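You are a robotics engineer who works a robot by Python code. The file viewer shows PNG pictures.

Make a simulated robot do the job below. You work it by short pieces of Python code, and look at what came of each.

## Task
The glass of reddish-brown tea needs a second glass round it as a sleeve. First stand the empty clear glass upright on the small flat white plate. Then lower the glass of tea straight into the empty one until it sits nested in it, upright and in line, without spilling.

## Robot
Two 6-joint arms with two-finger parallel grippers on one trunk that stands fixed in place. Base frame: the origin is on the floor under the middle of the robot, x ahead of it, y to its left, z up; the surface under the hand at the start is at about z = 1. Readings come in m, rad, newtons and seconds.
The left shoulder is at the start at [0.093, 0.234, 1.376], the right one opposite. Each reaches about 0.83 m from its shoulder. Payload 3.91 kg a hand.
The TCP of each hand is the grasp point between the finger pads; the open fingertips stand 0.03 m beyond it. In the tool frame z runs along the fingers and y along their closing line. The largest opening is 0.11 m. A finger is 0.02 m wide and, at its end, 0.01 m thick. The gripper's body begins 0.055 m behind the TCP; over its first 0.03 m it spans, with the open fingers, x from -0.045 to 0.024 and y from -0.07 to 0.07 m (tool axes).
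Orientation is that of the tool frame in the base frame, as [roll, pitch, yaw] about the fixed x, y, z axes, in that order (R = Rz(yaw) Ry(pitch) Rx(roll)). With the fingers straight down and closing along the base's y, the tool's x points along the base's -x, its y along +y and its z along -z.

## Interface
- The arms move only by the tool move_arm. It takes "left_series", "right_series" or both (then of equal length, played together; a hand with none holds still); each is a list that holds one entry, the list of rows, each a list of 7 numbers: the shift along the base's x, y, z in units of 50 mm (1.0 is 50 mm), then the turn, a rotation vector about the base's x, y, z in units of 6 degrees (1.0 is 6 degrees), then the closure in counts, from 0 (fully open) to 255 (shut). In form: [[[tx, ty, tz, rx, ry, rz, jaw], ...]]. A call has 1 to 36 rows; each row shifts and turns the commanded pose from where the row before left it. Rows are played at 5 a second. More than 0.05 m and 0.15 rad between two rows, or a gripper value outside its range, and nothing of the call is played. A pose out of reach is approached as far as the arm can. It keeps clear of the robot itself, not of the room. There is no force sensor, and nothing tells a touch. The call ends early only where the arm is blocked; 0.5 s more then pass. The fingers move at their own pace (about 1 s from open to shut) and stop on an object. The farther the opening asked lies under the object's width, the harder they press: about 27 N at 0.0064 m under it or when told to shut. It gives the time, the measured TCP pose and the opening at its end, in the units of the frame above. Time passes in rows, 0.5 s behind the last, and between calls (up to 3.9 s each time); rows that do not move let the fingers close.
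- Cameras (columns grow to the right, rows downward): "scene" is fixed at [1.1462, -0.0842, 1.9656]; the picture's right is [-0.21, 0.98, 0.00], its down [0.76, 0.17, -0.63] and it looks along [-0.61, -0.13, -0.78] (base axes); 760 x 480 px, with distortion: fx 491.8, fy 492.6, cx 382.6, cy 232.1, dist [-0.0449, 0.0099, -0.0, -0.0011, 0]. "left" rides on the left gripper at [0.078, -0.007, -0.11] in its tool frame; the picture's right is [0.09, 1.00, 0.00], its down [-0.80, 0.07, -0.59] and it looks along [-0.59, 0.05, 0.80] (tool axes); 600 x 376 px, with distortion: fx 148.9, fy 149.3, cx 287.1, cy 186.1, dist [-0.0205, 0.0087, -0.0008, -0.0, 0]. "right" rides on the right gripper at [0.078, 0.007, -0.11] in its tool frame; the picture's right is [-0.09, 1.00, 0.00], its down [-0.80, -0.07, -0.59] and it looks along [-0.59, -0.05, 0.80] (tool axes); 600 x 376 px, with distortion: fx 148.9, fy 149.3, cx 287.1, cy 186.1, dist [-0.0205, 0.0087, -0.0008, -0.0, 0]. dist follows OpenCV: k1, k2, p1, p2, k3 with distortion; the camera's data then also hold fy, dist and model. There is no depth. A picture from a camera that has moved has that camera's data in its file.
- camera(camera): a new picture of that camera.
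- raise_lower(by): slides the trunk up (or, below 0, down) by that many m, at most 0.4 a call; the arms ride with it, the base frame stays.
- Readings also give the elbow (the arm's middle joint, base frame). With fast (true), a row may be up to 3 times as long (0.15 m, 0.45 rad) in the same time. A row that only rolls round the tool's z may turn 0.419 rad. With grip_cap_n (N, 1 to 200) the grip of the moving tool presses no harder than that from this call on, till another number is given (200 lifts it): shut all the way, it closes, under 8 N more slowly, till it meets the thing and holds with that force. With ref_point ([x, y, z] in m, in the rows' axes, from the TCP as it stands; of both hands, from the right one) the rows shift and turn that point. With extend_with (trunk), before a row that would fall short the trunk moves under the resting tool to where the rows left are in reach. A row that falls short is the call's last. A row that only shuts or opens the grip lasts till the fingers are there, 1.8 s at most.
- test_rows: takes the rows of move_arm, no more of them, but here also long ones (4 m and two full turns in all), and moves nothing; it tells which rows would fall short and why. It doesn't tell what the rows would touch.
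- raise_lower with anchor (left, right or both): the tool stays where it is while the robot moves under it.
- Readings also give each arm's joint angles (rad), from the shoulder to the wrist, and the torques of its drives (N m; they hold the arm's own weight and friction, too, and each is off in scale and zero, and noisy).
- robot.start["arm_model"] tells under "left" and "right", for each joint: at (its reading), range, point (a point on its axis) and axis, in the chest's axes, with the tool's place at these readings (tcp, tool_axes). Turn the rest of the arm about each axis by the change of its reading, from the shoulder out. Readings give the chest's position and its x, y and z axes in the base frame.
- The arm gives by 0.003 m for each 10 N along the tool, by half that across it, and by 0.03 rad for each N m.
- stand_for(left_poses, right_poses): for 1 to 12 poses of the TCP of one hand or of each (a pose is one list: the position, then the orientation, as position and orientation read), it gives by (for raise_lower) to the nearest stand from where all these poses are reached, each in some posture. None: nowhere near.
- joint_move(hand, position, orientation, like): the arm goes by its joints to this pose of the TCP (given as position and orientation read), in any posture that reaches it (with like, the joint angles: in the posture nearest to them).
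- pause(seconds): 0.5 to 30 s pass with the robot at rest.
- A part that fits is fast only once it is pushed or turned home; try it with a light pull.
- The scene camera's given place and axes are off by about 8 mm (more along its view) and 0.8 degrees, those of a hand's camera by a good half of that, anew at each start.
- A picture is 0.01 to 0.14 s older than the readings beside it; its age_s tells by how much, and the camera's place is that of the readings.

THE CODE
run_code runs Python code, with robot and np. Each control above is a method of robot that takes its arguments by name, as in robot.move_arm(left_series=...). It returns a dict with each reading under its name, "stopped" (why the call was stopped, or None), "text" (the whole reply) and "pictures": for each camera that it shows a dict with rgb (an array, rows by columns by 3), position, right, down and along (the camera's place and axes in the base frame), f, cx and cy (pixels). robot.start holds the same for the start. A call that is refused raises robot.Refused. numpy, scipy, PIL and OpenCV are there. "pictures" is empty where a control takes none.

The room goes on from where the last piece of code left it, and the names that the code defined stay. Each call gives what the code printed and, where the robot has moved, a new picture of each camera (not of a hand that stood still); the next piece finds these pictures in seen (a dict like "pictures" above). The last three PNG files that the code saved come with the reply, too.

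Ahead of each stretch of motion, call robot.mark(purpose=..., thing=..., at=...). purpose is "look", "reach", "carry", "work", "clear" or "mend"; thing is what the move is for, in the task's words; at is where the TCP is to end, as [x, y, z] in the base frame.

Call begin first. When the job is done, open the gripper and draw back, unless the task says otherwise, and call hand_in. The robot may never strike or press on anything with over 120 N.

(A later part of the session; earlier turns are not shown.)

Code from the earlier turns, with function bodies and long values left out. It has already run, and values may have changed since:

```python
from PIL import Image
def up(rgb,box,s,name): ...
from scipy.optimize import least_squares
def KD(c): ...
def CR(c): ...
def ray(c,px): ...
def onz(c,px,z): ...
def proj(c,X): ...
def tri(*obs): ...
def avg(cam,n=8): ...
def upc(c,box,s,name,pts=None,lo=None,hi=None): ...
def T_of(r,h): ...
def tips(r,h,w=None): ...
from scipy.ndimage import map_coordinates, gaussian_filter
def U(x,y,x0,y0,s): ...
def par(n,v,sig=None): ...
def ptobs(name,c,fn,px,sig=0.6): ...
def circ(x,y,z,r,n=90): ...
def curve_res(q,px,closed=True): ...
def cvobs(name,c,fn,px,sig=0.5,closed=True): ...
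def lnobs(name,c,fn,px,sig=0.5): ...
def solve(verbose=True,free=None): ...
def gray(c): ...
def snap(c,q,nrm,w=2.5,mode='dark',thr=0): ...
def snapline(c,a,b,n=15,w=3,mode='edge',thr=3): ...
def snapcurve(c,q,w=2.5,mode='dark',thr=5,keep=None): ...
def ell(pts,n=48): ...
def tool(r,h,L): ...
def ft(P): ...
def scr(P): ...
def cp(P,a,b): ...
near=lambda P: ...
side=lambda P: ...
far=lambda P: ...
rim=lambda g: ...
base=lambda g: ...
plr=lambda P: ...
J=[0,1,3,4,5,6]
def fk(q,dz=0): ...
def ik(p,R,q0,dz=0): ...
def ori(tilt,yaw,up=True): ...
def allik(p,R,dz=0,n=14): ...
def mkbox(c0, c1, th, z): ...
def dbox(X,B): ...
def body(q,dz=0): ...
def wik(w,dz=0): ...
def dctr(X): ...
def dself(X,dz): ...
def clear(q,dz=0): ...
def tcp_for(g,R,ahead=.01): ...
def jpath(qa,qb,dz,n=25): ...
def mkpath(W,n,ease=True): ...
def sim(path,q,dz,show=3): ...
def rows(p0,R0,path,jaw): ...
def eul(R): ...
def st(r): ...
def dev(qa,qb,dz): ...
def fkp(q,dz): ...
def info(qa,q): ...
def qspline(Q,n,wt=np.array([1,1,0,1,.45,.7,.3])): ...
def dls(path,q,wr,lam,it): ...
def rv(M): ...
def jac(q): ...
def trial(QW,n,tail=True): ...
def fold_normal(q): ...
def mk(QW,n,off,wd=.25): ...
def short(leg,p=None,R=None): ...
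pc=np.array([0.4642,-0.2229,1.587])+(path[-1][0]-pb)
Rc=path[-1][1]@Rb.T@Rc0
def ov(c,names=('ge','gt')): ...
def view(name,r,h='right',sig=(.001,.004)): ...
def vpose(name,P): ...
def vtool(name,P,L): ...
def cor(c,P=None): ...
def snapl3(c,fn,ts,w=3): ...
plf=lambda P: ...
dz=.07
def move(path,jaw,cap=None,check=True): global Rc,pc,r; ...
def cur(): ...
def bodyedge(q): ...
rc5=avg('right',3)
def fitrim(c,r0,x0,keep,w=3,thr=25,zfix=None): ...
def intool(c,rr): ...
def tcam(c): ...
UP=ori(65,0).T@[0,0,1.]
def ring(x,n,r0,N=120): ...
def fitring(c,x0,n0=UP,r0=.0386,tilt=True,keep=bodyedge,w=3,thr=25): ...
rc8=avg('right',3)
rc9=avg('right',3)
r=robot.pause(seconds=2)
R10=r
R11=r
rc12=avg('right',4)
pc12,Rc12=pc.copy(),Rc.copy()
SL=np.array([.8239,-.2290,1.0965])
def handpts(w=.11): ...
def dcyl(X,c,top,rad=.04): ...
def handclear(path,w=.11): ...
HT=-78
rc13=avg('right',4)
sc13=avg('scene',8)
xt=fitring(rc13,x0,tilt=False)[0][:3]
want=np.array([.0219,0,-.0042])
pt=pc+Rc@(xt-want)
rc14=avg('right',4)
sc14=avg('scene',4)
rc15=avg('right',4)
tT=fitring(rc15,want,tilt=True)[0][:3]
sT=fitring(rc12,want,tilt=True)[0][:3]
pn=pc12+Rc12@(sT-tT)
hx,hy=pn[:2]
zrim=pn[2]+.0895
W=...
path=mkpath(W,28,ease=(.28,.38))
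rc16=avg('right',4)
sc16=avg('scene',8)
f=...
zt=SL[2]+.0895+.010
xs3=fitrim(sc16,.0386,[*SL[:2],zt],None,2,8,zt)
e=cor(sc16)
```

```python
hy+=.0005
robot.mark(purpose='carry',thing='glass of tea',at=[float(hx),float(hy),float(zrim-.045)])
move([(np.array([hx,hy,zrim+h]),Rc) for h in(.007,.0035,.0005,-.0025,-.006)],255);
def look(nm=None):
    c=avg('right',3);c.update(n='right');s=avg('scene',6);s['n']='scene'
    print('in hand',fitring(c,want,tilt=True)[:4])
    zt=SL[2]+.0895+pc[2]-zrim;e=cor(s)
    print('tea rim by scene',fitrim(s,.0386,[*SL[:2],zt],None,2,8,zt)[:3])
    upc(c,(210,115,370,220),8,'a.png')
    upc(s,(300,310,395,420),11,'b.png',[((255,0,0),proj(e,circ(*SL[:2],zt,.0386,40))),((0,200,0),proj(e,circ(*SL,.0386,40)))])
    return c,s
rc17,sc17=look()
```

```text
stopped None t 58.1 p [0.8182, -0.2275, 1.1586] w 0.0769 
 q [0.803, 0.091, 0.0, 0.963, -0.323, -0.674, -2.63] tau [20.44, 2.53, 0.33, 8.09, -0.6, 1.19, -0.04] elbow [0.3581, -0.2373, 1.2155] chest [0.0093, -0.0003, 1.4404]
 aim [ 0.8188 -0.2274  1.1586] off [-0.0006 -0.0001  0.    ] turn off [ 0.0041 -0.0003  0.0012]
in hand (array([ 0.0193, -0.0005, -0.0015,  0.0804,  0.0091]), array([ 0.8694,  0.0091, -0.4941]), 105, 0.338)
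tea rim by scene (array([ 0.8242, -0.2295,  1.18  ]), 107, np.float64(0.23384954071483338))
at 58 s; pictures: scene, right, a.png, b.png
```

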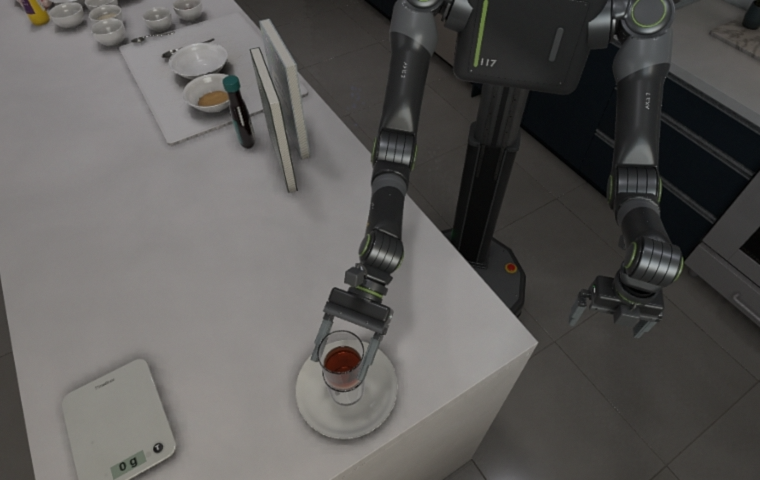

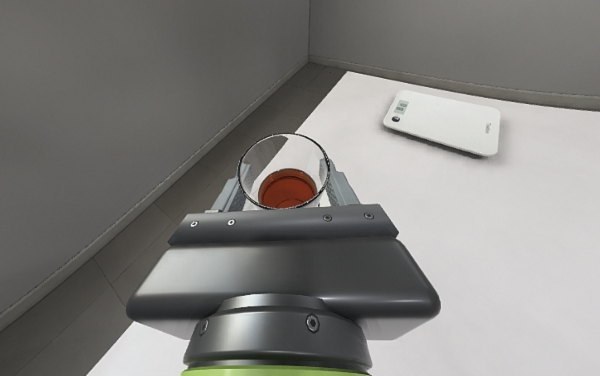

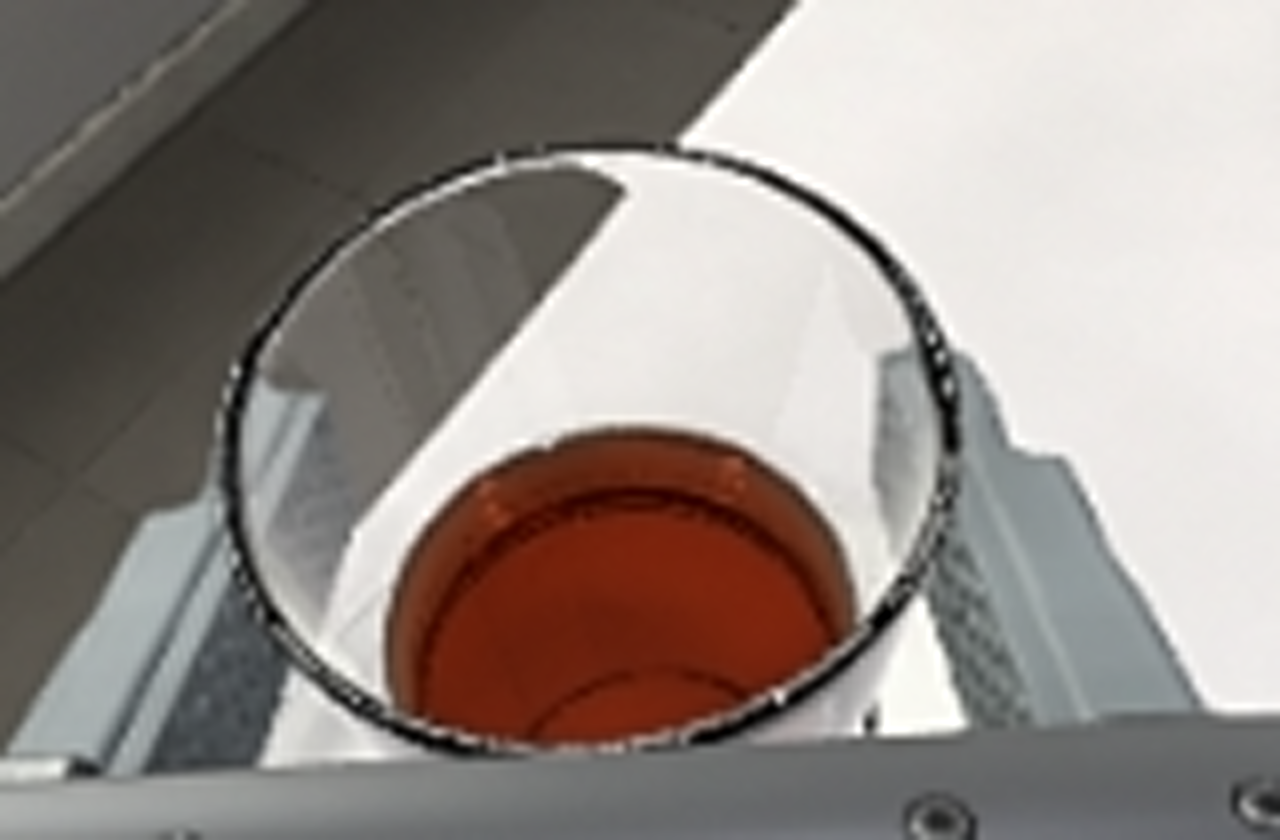

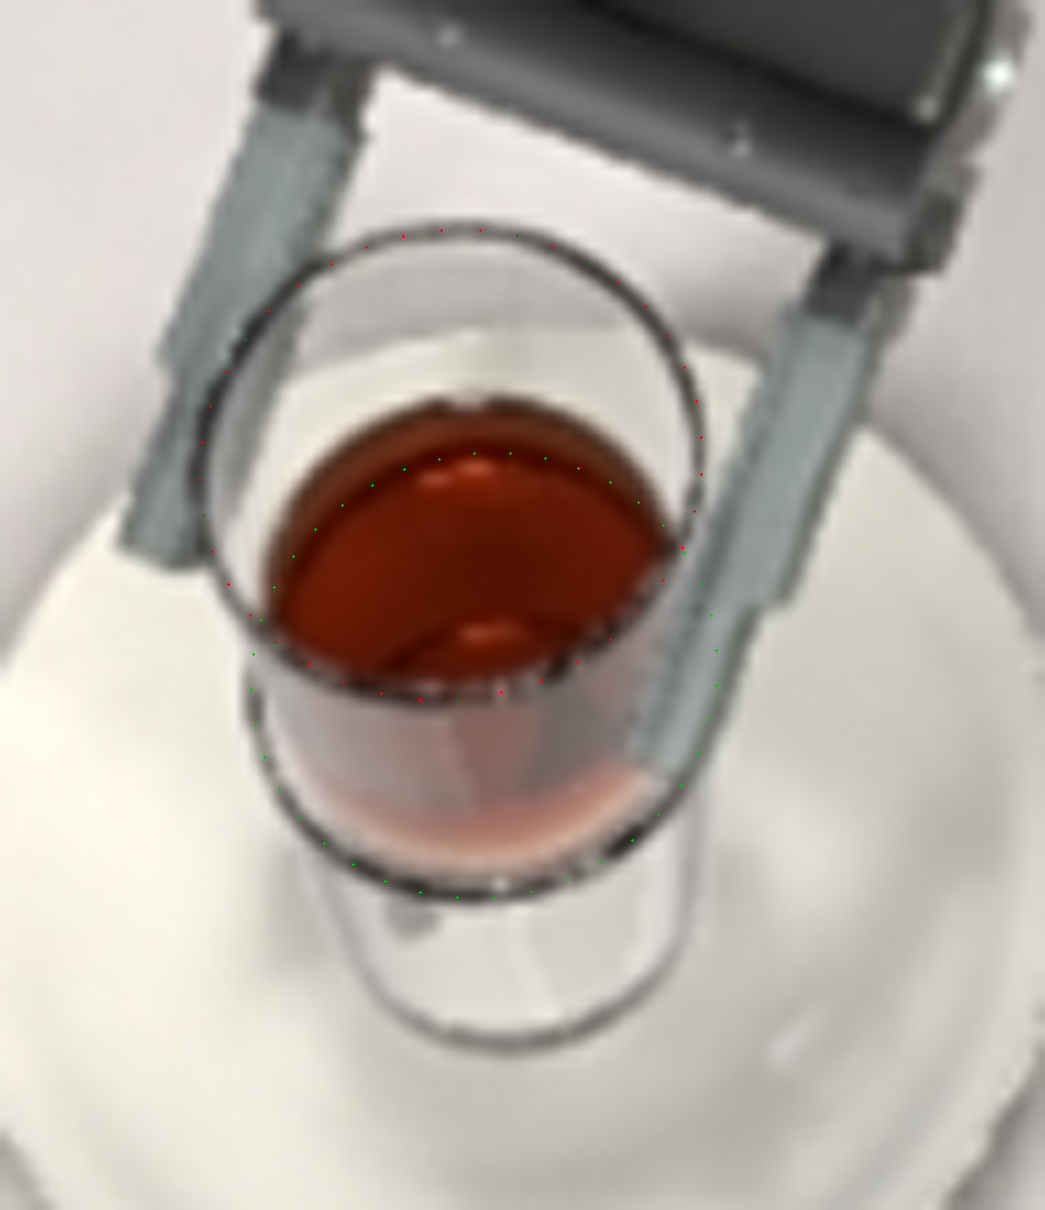

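```python
move([(np.array([hx,hy,zrim-h]),Rc) for h in(.009,.013,.0175,.022,.0255,.028)],255);
rc18,sc18=look()
```

```text
stopped None t 59.5 p [0.8177, -0.2273, 1.1475] w 0.0769 
 q [0.805, 0.086, 0.0, 0.904, -0.368, -0.607, -2.588] tau [10.95, -1.18, 0.62, 1.0, 0.53, -0.83, 0.09] elbow [0.3538, -0.2355, 1.2172] chest [0.0043, 0.0005, 1.44]
 aim [ 0.8188 -0.2274  1.1366] off [-0.0011  0.0001  0.0109] turn off [-0.0016 -0.0175  0.0018]
in hand (array([ 0.0194, -0.0004, -0.0016,  0.0765,  0.0086]), array([ 0.8714,  0.0086, -0.4906]), 104, 0.36)
tea rim by scene (array([ 0.8178, -0.2312,  1.158 ]), 108, np.float64(0.32972802268285195))
at 60 s; pictures: scene, right, a.png, b.png
```

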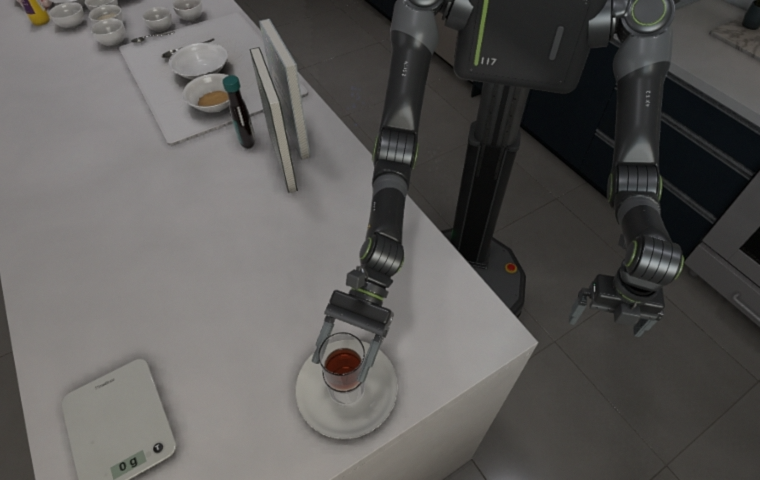

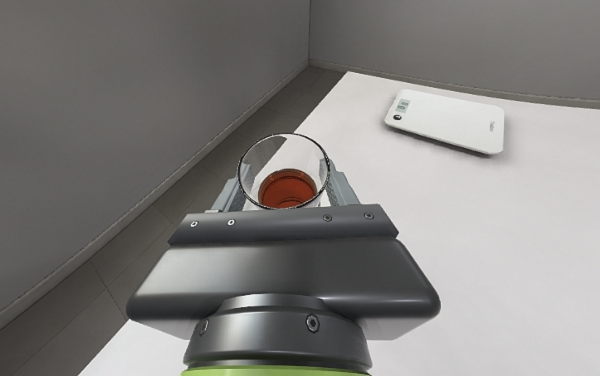

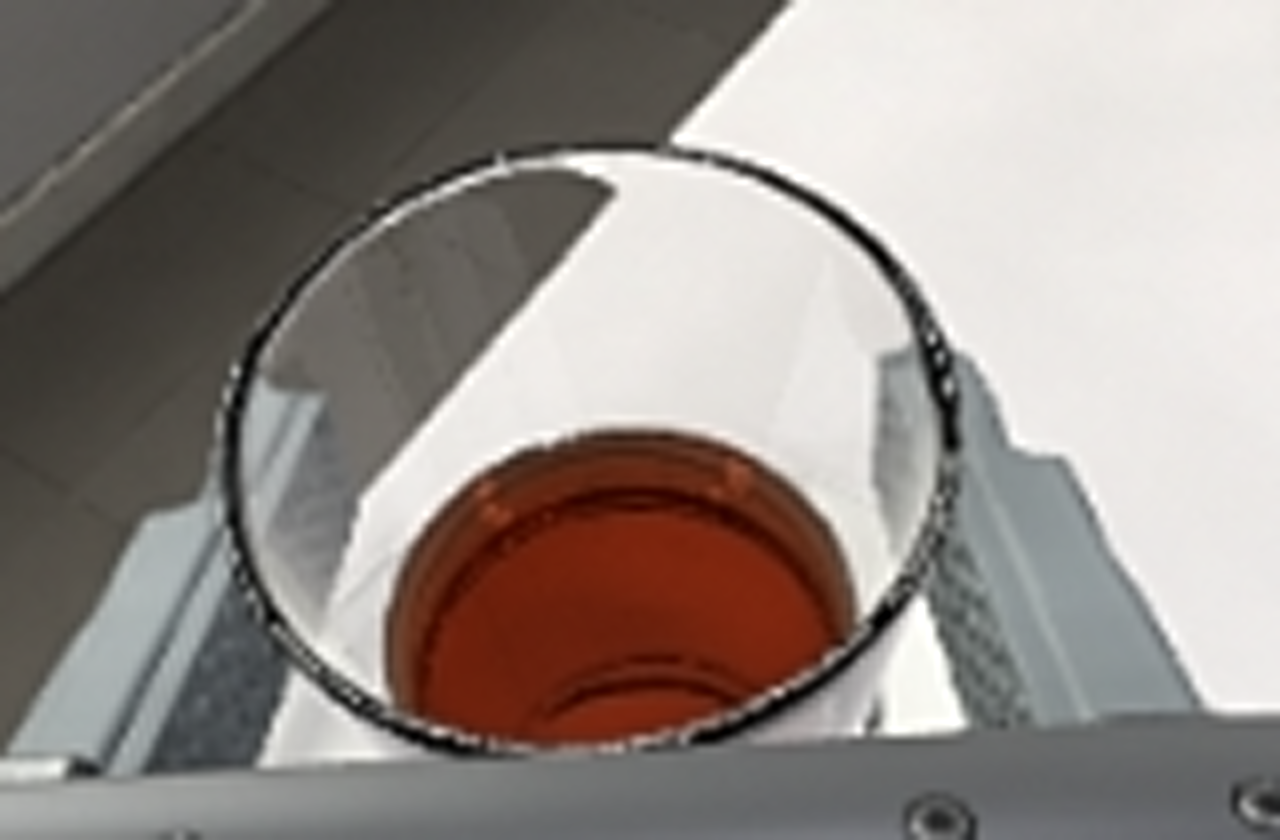

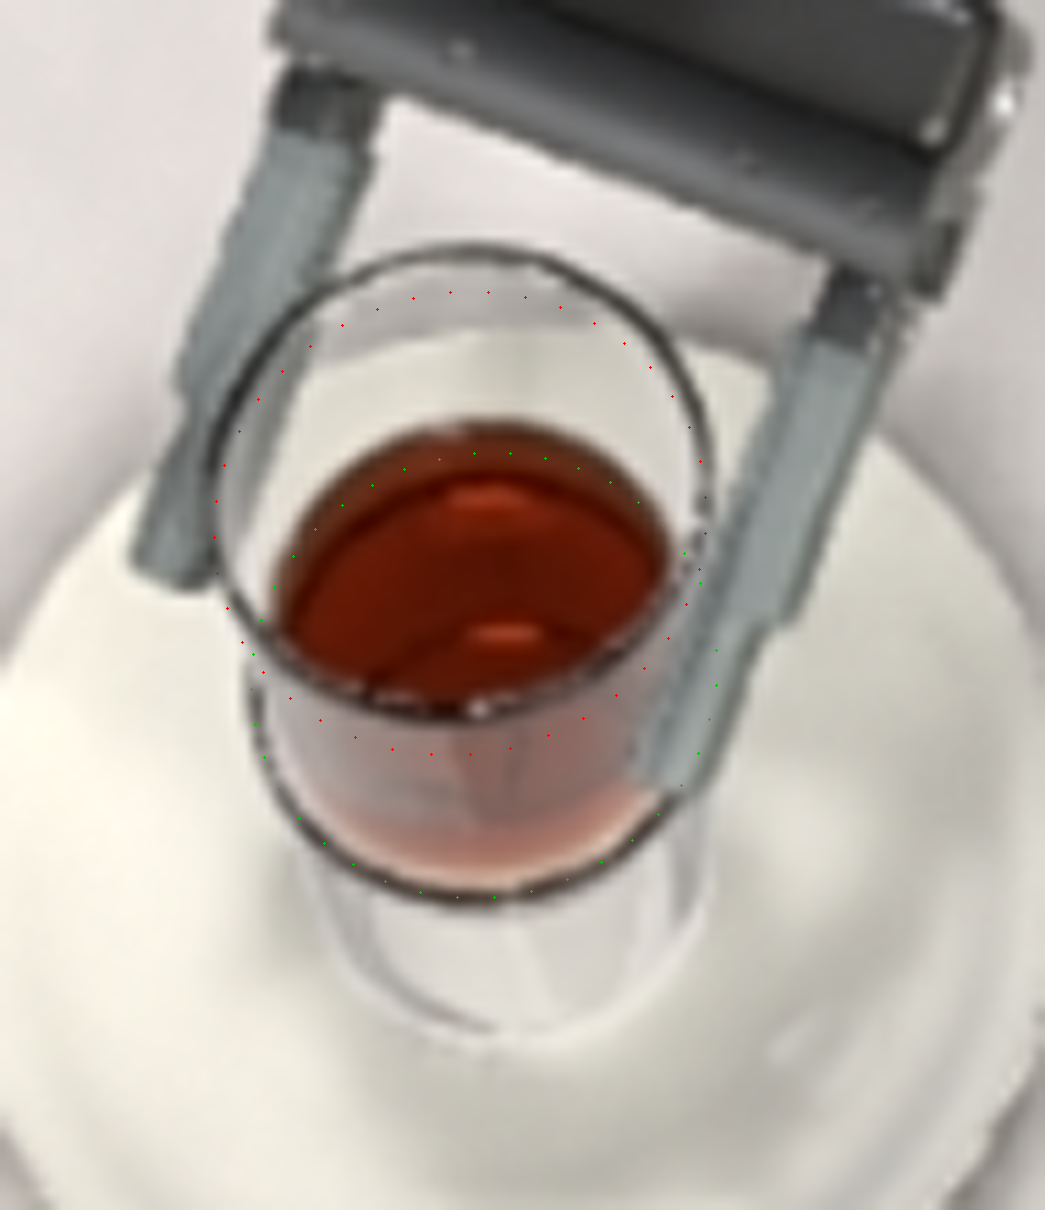

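```python
def fitlevel(c,xr,h0,r0,mode,keep,w=2.5,thr=8):
    c=tcam(c);e=cor(c);v=np.array([h0,r0])
    for it in range(3):
        px=snapcurve(c,proj(e,ring(xr-v[0]*UP,UP,v[1])),w,mode,thr,keep)
        s=least_squares(lambda v:curve_res(proj(e,ring(xr-v[0]*UP,UP,v[1],240)),px),v,x_scale=.01,loss='soft_l1',f_scale=.3);v=s.x;w=1.5
    return v,len(px),round(float(np.sqrt(np.mean(s.fun**2))),3),px
def edges(c,x,keep):
    """outer and inner edge of the dark rim band"""
    c=tcam(c);e=cor(c);g=gray(c);q=proj(e,ring(x,UP,.0386,120));t=np.roll(q,-1,0)-np.roll(q,1,0);t/=np.linalg.norm(t,axis=1)[:,None];n=np.c_[-t[:,1],t[:,0]]
    n*=np.sign(((q-q.mean(0))*n).sum(1))[:,None];s=np.arange(-4,4.01,.1);O=[];I=[]
    for p,m in zip(q[keep(q)],n[keep(q)]):
        pp=p+s[:,None]*m;v=np.gradient(map_coordinates(g,[pp[:,1],pp[:,0]],order=3))
        O.append(pp[v.argmax()]);I.append(pp[v.argmin()])
    return np.array(O),np.array(I)
out=[]
for nm,c,x in(('empty5',rc5,[.0107,0,.007]),('empty8',rc8,[.0226,0,-.0045]),('tea14',rc14,[.021,0,-.003]),('tea13',rc13,xt)):
    O,I=edges(c,np.array(x),lambda q:bodyedge(q+[0,1.5]));e=cor(tcam(c))
    s=least_squares(lambda v:np.r_[curve_res(proj(e,ring(v[:3],UP,.0397,240)),O),curve_res(proj(e,ring(v[:3],UP,v[3],240)),I)],[*x,.0375],x_scale=.01,loss='soft_l1',f_scale=.2)
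    print(nm,s.x,'wall',.0397-s.x[3],np.sqrt(np.mean(s.fun**2)));out.append(s.x[:3])
f1=fitlevel(rc14,out[2],.052,.0345,'edge',lambda q:q[:,1]<198);print('tea level',f1[:3])
f2=fitlevel(rc8,out[1],.083,.033,'dark',lambda q:q[:,1]<198);print('floor ring',f2[:3])
f3=fitlevel(rc9,fitring(rc9,out[1],tilt=False)[0][:3],.083,.033,'dark',lambda q:q[:,1]<198);print('floor ring lifted',f3[:3])
upc(rc12,(232,125,340,215),12,'a.png',lo=0,hi=255)
a=upc(sc18,(310,350,380,415),12,None);b=upc(sc13,(310,350,380,415),12,None);Image.fromarray(np.hstack([a,b])).save('b.png')
```

```text
empty5 [ 0.0105 -0.0005  0.0076  0.0376] wall 0.002074069631051133 0.7593276164647578
empty8 [ 0.0224  0.0001 -0.0036  0.0376] wall 0.0020957685460579883 0.8552105830019785
tea14 [ 0.0209 -0.0002 -0.0029  0.0377] wall 0.0019625847923126147 0.8206954619800108
tea13 [0.026  0.0005 0.0441 0.0377] wall 0.0019910046526418756 0.6220750507760853
tea level (array([0.0509, 0.0343]), 68, 0.263)
floor ring (array([0.0823, 0.0334]), 51, 0.159)
floor ring lifted (array([0.0817, 0.0336]), 51, 0.169)
at 60 s; pictures: a.png, b.png
```

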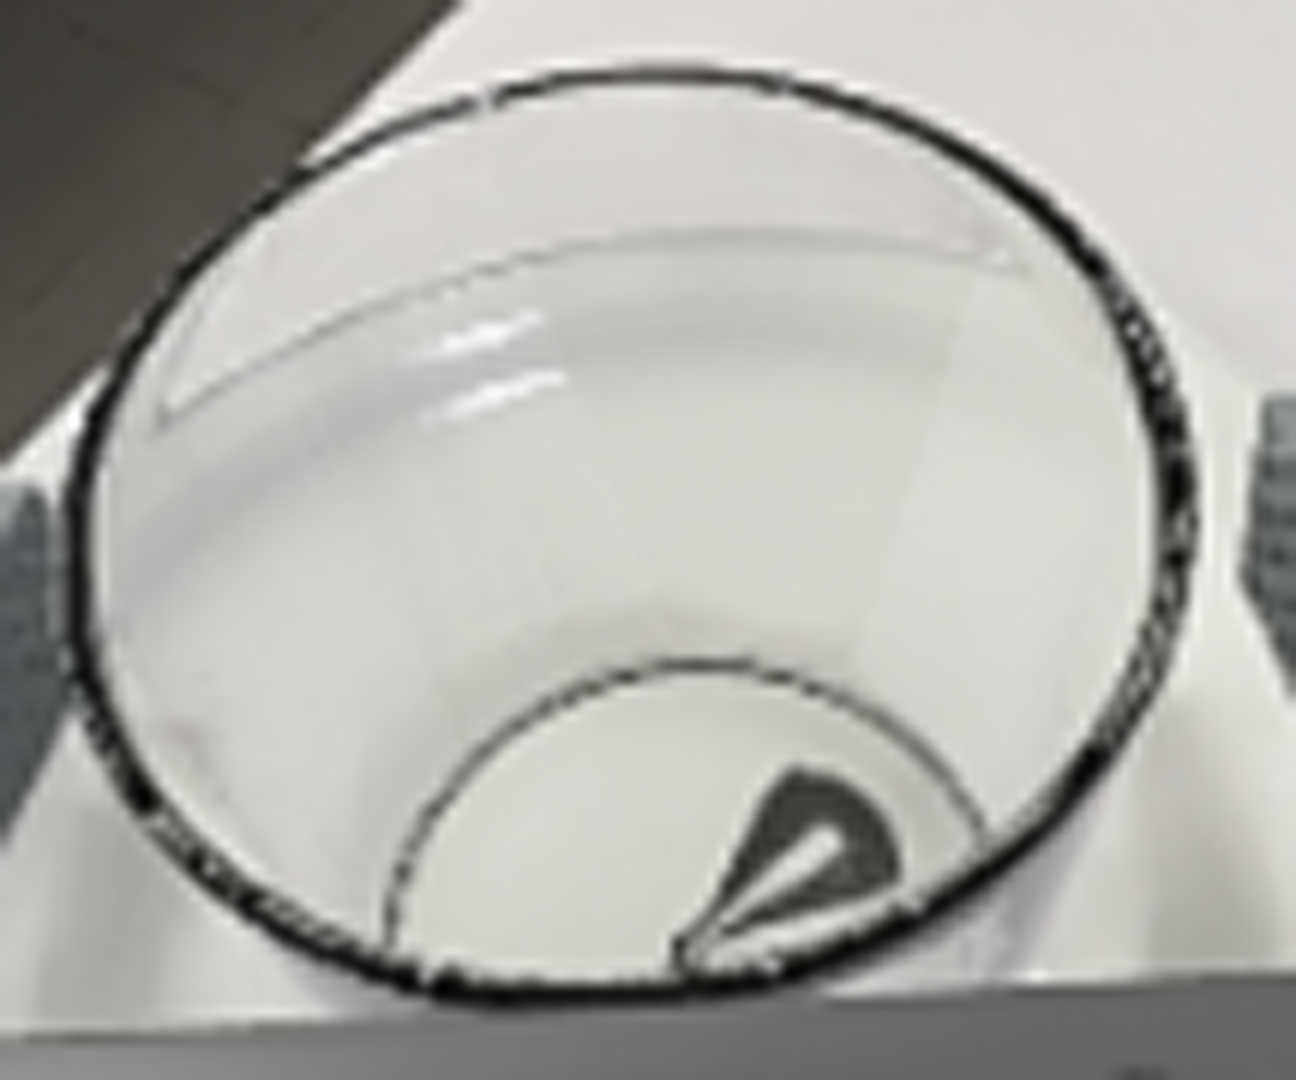

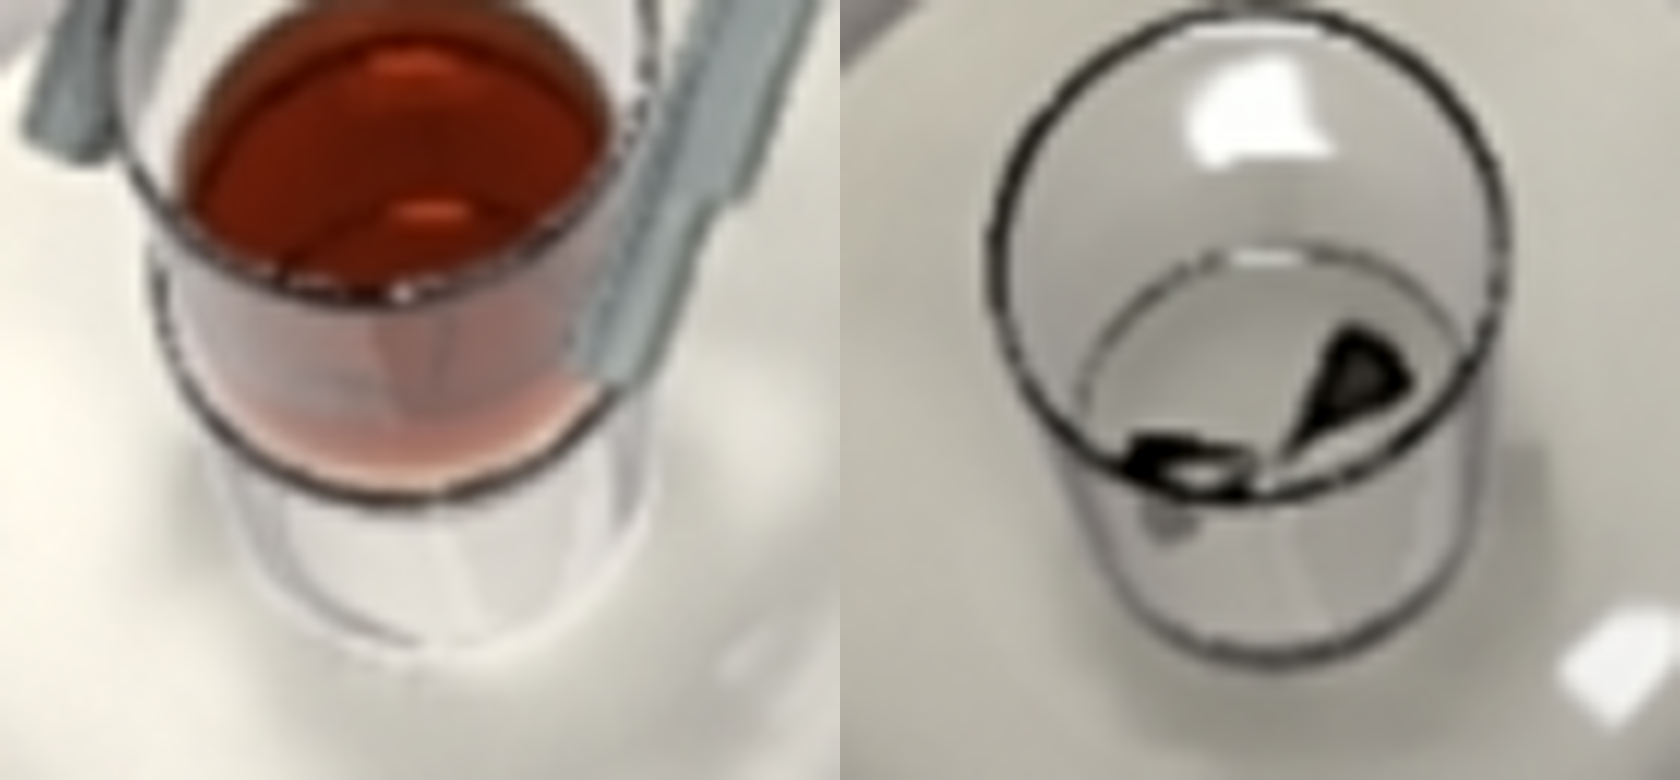

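```python
R18=r
print([k for k in r.keys()])
q18=np.array(r['right_joint angles']);p,R,Jm=jac(q18)
t_free=np.mean([[21.71,3.19,.72,8.14,-.53,1.32,-.02],[20.44,2.53,.33,8.09,-.6,1.19,-.04]],0)
dt=np.array(r['right_joint torques'])-t_free;print('dtau',dt)
print('torque per N up at TCP',Jm[2]);print('per N x',Jm[0]);print('per N y',Jm[1]);print('per Nm x',Jm[3]);print('per Nm y',Jm[4])
foot=p+R@tT+[0,0,-.0895]
def model(v):
    F=v[:3];c=foot+[v[3],v[4],0];M=np.cross(c-p,F)+[0,0,v[5]]
    return -(Jm[:3].T@F+Jm[3:].T@M)
sg=np.array([.9,.7,1,.6,.12,.14,.05])
s=least_squares(lambda v:np.r_[((model(v)-dt)/sg)[J],v[:2]/3,v[5]/.05],[0,0,12,0,0,0],x_scale=[1,1,1,.01,.01,.05])
print(s.x,np.sqrt(np.diag(np.linalg.inv(s.jac.T@s.jac))),model(s.x))
print('centred',model(np.array([0,0,13,0,0,0.])))
# the earlier, surely centred press of the empty glass on the plate, for comparison
print('plate press',np.array(R11['right_joint torques'])-np.array(R10['right_joint torques']))
```

```text
['stopped', 'text', 'time_s', 'left_position', 'left_orientation', 'left_grip_width', 'left_joint angles', 'left_joint torques', 'left_elbow', 'right_position', 'right_orientation', 'right_grip_width', 'right_joint angles', 'right_joint torques', 'right_elbow', "right joints allow a turn about the tool's z of", 'trunk travel left (down, up)', 'chest position', 'chest axes', 'pictures']
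dtau [-10.125  -4.04    0.095  -7.115   1.095  -2.085   0.12 ]
torque per N up at TCP [ 0.7121  0.1246  0.      0.453  -0.0519  0.1482  0.    ]
per N x [ 0.296   0.0567  0.      0.0609 -0.0068  0.081   0.    ]
per N y [ 0.1818 -0.709   0.      0.0692  0.0949  0.087   0.    ]
per Nm x [-0.0002 -0.6931  0.      0.1175  0.9845  0.0628  0.9021]
per Nm y [-0.9689 -0.1782  0.     -0.9839  0.1331 -0.8753 -0.1557]
[-0.1698 -2.3107 15.5532 -0.0065  0.0035  0.0034] [2.4219 0.7763 1.4646 0.0262 0.0077 0.0495] [-10.5875  -3.6429  -0.      -6.8432   1.1401  -2.0683   0.1126]
centred [-9.3324 -1.6409 -0.     -5.9644  0.6953 -1.9941 -0.0032]
plate press [-2.59 -0.34 -0.22 -2.54  0.22 -0.64 -0.03]
at 60 s; pictures: none, as the robot has not moved
```

```python
axis=np.array([hx,hy-.0003])+(Rc@tT)[:2]
def at(z,yaw):
    R=ori(65,yaw);return (np.r_[axis-(R@tT)[:2],z],R)
path=[at(1.141,-10),at(1.147,-10),at(1.151,-11),at(1.152,-14),at(1.152,-17.5),at(1.150,-19),at(1.147,-19),at(1.1445,-19),at(1.1425,-19)]
robot.mark(purpose='work',thing='glass of tea',at=[float(a) for a in path[-1][0]])
move(path,255);
rc19,sc19=look()
```

```text
stopped None t 61.5 p [0.8184, -0.2259, 1.148] w 0.0769 
 q [0.846, 0.042, 0.0, 0.846, -0.616, -0.709, -2.325] tau [16.89, 1.32, 0.72, 4.82, -0.29, 0.54, -0.05] elbow [0.3626, -0.2169, 1.2214] chest [0.0057, -0.0005, 1.4409]
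 aim [ 0.819  -0.2267  1.1425] off [-0.0006  0.0008  0.0055] turn off [-0.0004 -0.0057  0.0019]
in hand (array([ 0.0196, -0.0003, -0.0017,  0.0672,  0.0125]), array([ 0.8759,  0.0125, -0.4825]), 105, 0.358)
tea rim by scene (array([ 0.8208, -0.2298,  1.1639]), 110, np.float64(0.2704961566504614))
at 62 s; pictures: scene, right, a.png, b.png
```

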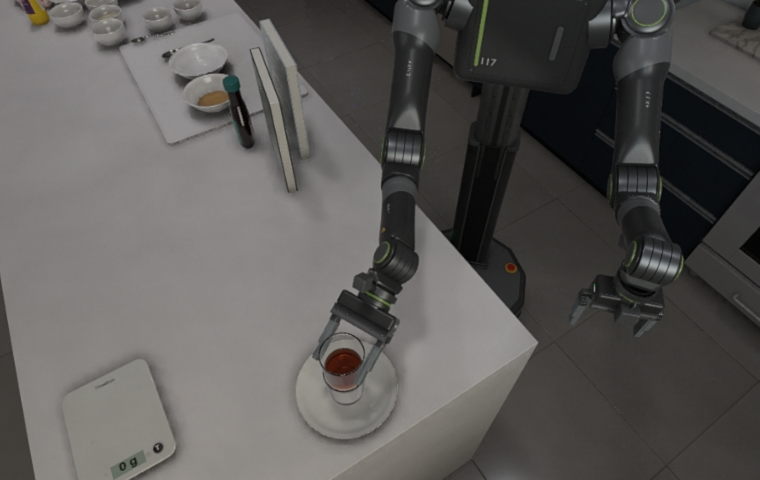

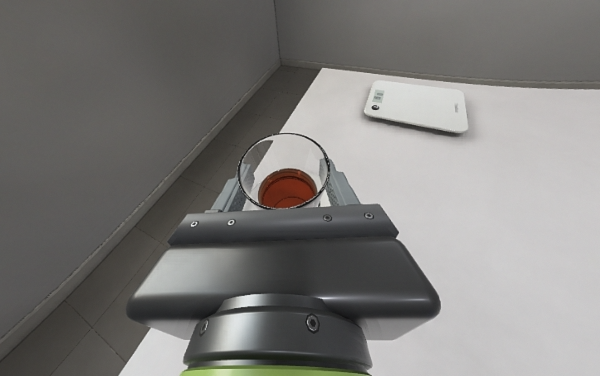

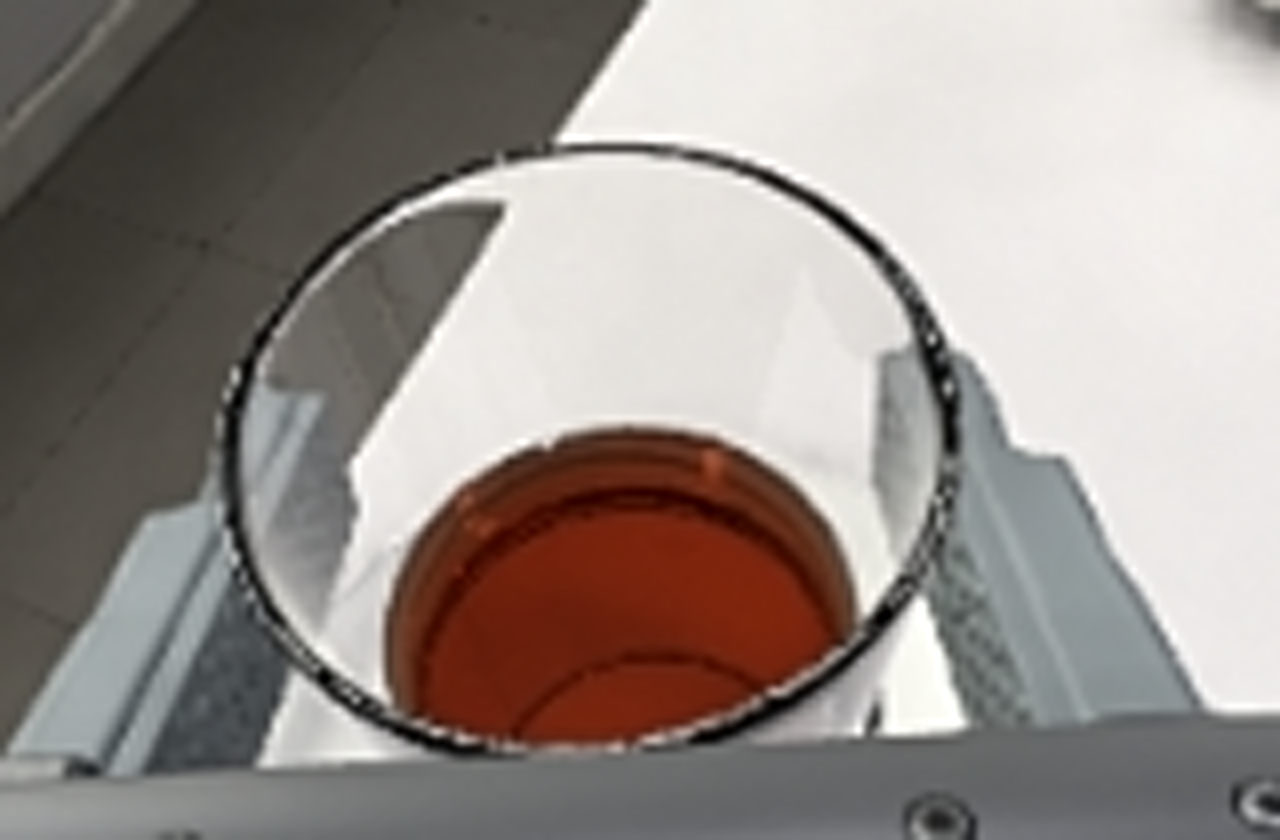

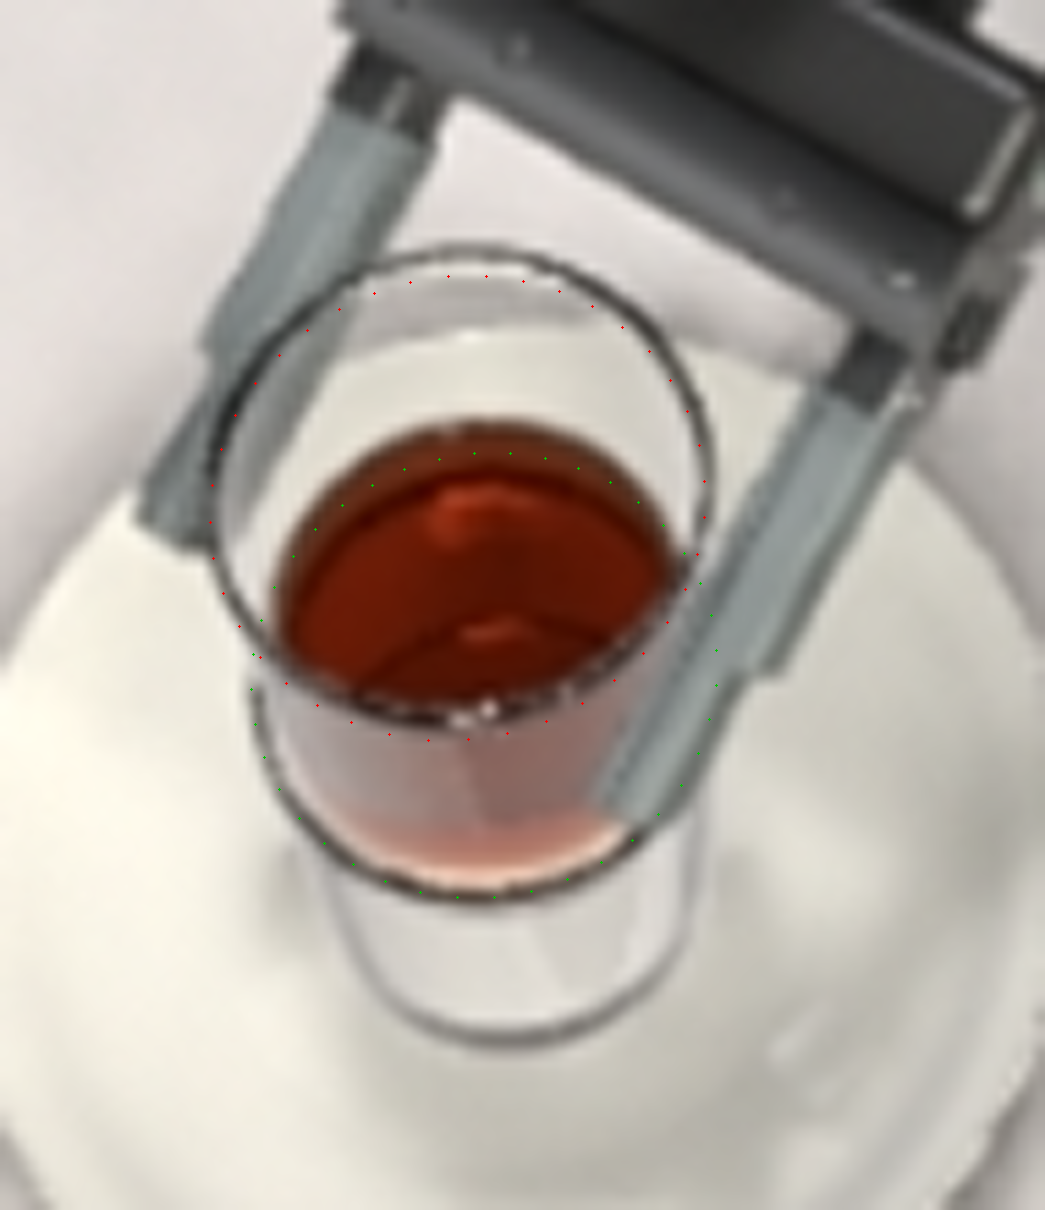

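```python
robot.mark(purpose='clear',thing='glass of tea',at=[float(a) for a in at(1.1445,-19)[0]])
move([at(1.1445,-19),at(1.1445,-19)],[255,0],check=False);
R20=r;rc20=avg('right',4);rc20.update(n='right');sc20=avg('scene',8);sc20['n']='scene'
f=fitring(rc20,want,tilt=True);print('in hand',f[:4]);p,R=T_of(r,'right');print('rim',p+R@fitring(rc20,want,tilt=False)[0][:3])
print('scene free',fitrim(sc20,.0386,[*SL[:2],1.169],None,2,8)[:3],fitrim(sc20,.0386,[*SL[:2],1.169],None,2,8,1.169)[:3])
e=cor(sc20)
upc(rc20,(210,115,370,220),8,'a.png')
upc(sc20,(300,310,395,420),11,'b.png',[((255,0,0),proj(e,circ(*SL[:2],1.169,.0386,40))),((0,200,0),proj(e,circ(*SL,.0386,40)))]);
```

```text
stopped None t 62.8 p [0.8183, -0.2263, 1.144] w 0.1098 
 q [0.846, 0.042, 0.0, 0.843, -0.613, -0.714, -2.332] tau [19.54, 1.81, 0.63, 6.38, -0.67, 0.73, 0.05] elbow [0.3626, -0.2169, 1.2214] chest [0.008, 0.0, 1.4407]
 aim [ 0.819  -0.2267  1.1445] off [-0.0007  0.0004 -0.0005] turn off [-0.0028  0.0057 -0.001 ]
in hand (array([ 0.0219,  0.0012, -0.004 ,  0.0858,  0.0211]), array([ 0.8668,  0.0211, -0.4987]), 105, 0.378)
rim [ 0.8218 -0.2287  1.169 ]
scene free (array([ 0.8211, -0.2299,  1.1665]), 112, np.float64(0.16978267679891304)) (array([ 0.8221, -0.2294,  1.169 ]), 111, np.float64(0.17525111622948175))
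at 63 s; pictures: scene, right, a.png, b.png
```

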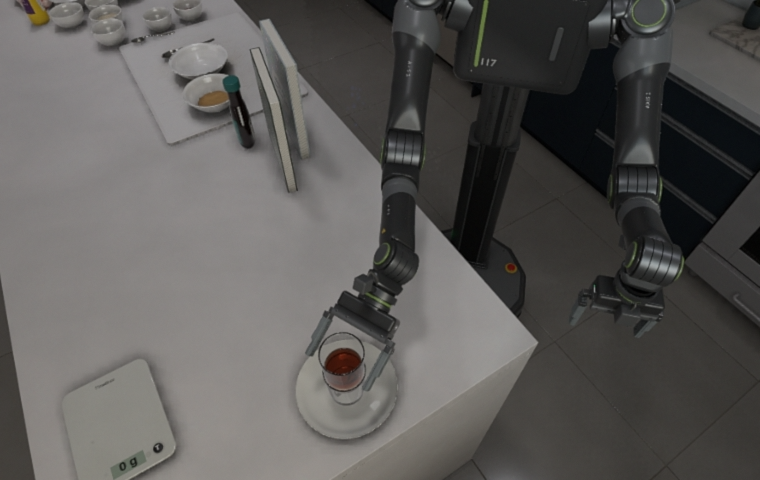

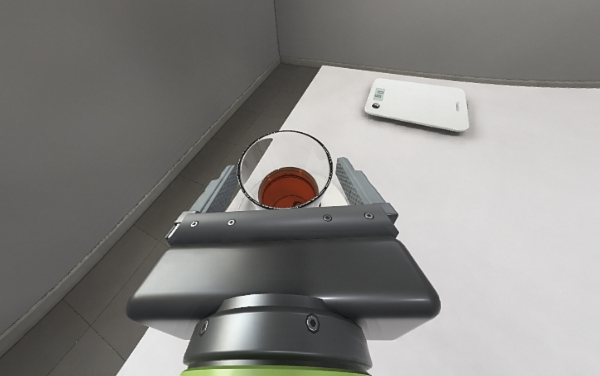

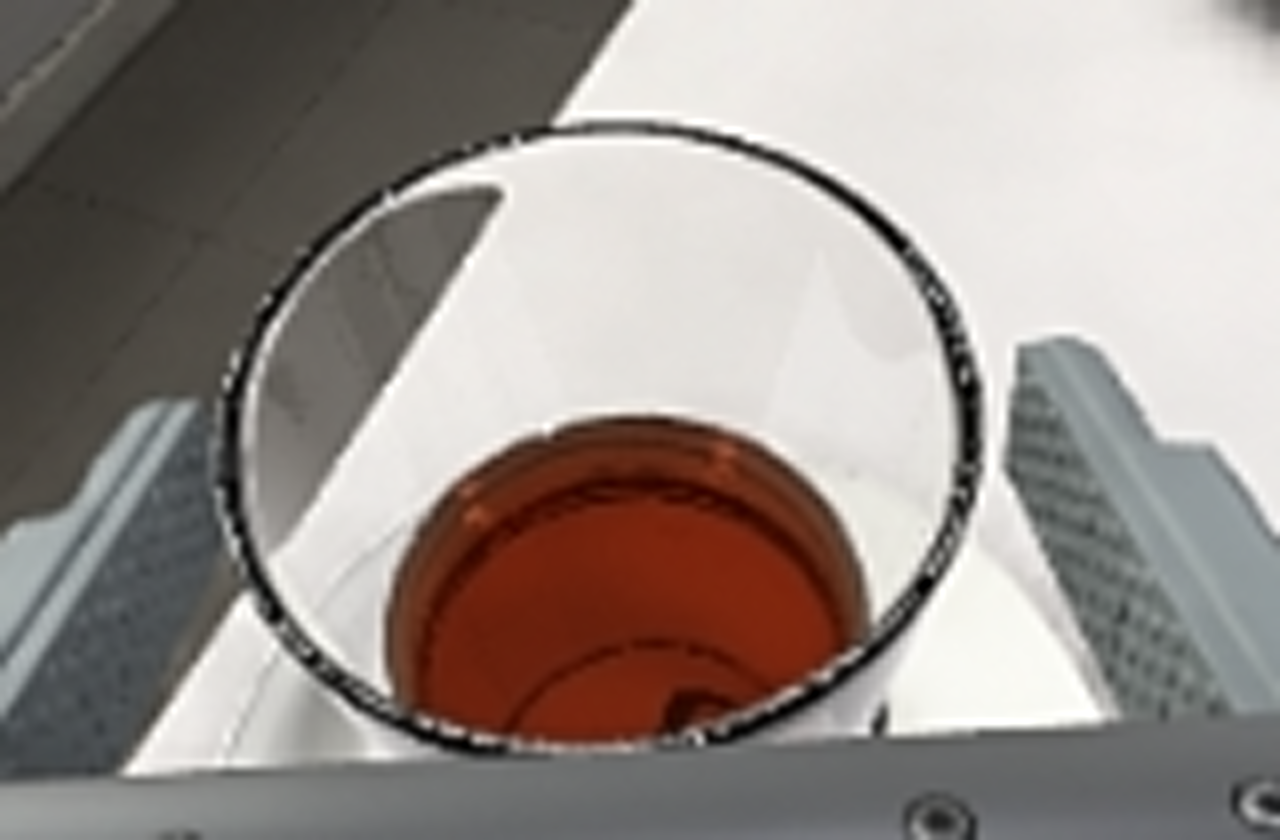

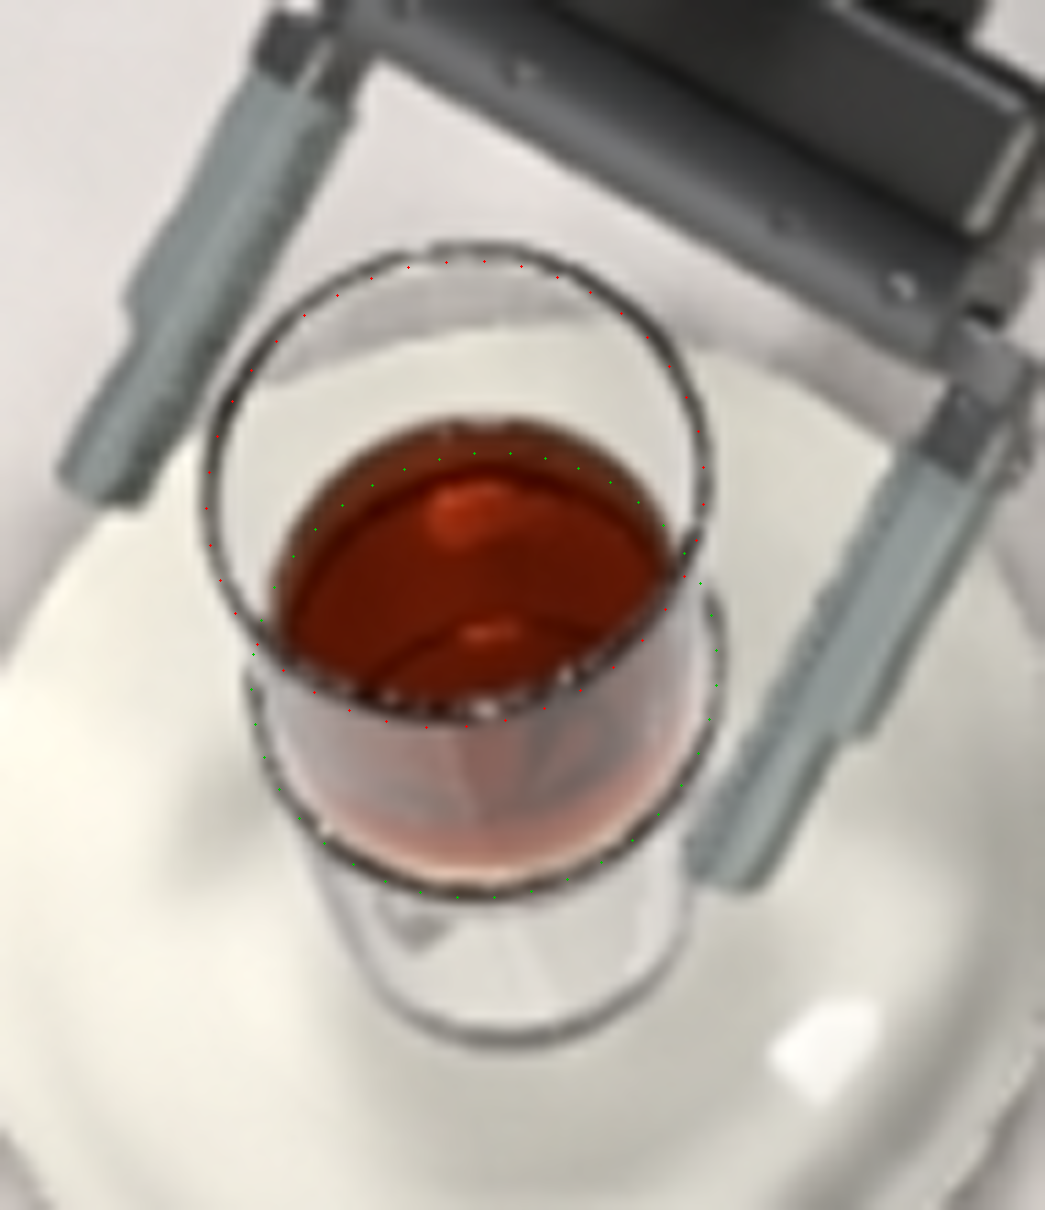

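```python
ims=[]
for c in(rc17,rc18,rc19,rc20):
    c2=dict(c);c2['f32']=np.repeat(c['f32'][...,:1],3,2);ims.append(upc(c2,(252,162,324,212),9,None,lo=40,hi=170))
Image.fromarray(np.vstack([np.hstack(ims[:2]),np.hstack(ims[2:])])).save('a.png')
def arcfit(c,guess,keep,w=2.5):
    c2=dict(c);c2['f32']=np.repeat(c['f32'][...,:1],3,2)
    px=snapcurve(c2,guess,w,'dark',3,keep)
    s=least_squares(lambda v:np.hypot(px[:,0]-v[0],(px[:,1]-v[1])/.85)-19,[293,213],loss='soft_l1',f_scale=.2);return s.x.round(2),len(px)
t=np.linspace(0,2*np.pi,120,endpoint=False)
for nm,c,y0 in(('17',rc17,215),('18',rc18,213),('19',rc19,213),('20',rc20,211.5)):
    print(nm,'sleeve floor ring',arcfit(c,np.c_[291.5+19*np.cos(t),y0+16*np.sin(t)],lambda q:q[:,1]<y0-10,2))
for nm,s in(('13',sc13),('17',sc17),('18',sc18),('19',sc19),('20',sc20)):
    a=fitrim(s,.0386,SL,lambda q:(q[:,1]>378)&(q[:,0]<354),2,8,SL[2])
    b=fitrim(s,.0338,[*SL[:2],1.011],lambda q:q[:,1]>396,2.5,4,1.011)
    print(nm,'sleeve rim',a[0][:2],a[1],round(a[2],2),'foot',b[0][:2],b[1],round(b[2],2))
```

```text
17 sleeve floor ring (array([292.14, 214.75]), 33)
18 sleeve floor ring (array([291.85, 212.94]), 24)
19 sleeve floor ring (array([291.76, 212.78]), 35)
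20 sleeve floor ring (array([291.35, 211.34]), 35)
13 sleeve rim [ 0.8238 -0.2289] 33 0.13 foot [ 0.8238 -0.2287] 39 0.14
17 sleeve rim [ 0.8237 -0.229 ] 33 0.13 foot [ 0.8238 -0.2287] 39 0.16
18 sleeve rim [ 0.8241 -0.2288] 33 0.06 foot [ 0.8209 -0.2282] 18 0.2
19 sleeve rim [ 0.8238 -0.2283] 33 0.08 foot [ 0.8231 -0.2286] 38 0.14
20 sleeve rim [ 0.8233 -0.2288] 33 0.12 foot [ 0.8231 -0.2285] 38 0.15
at 63 s; pictures: a.png
```

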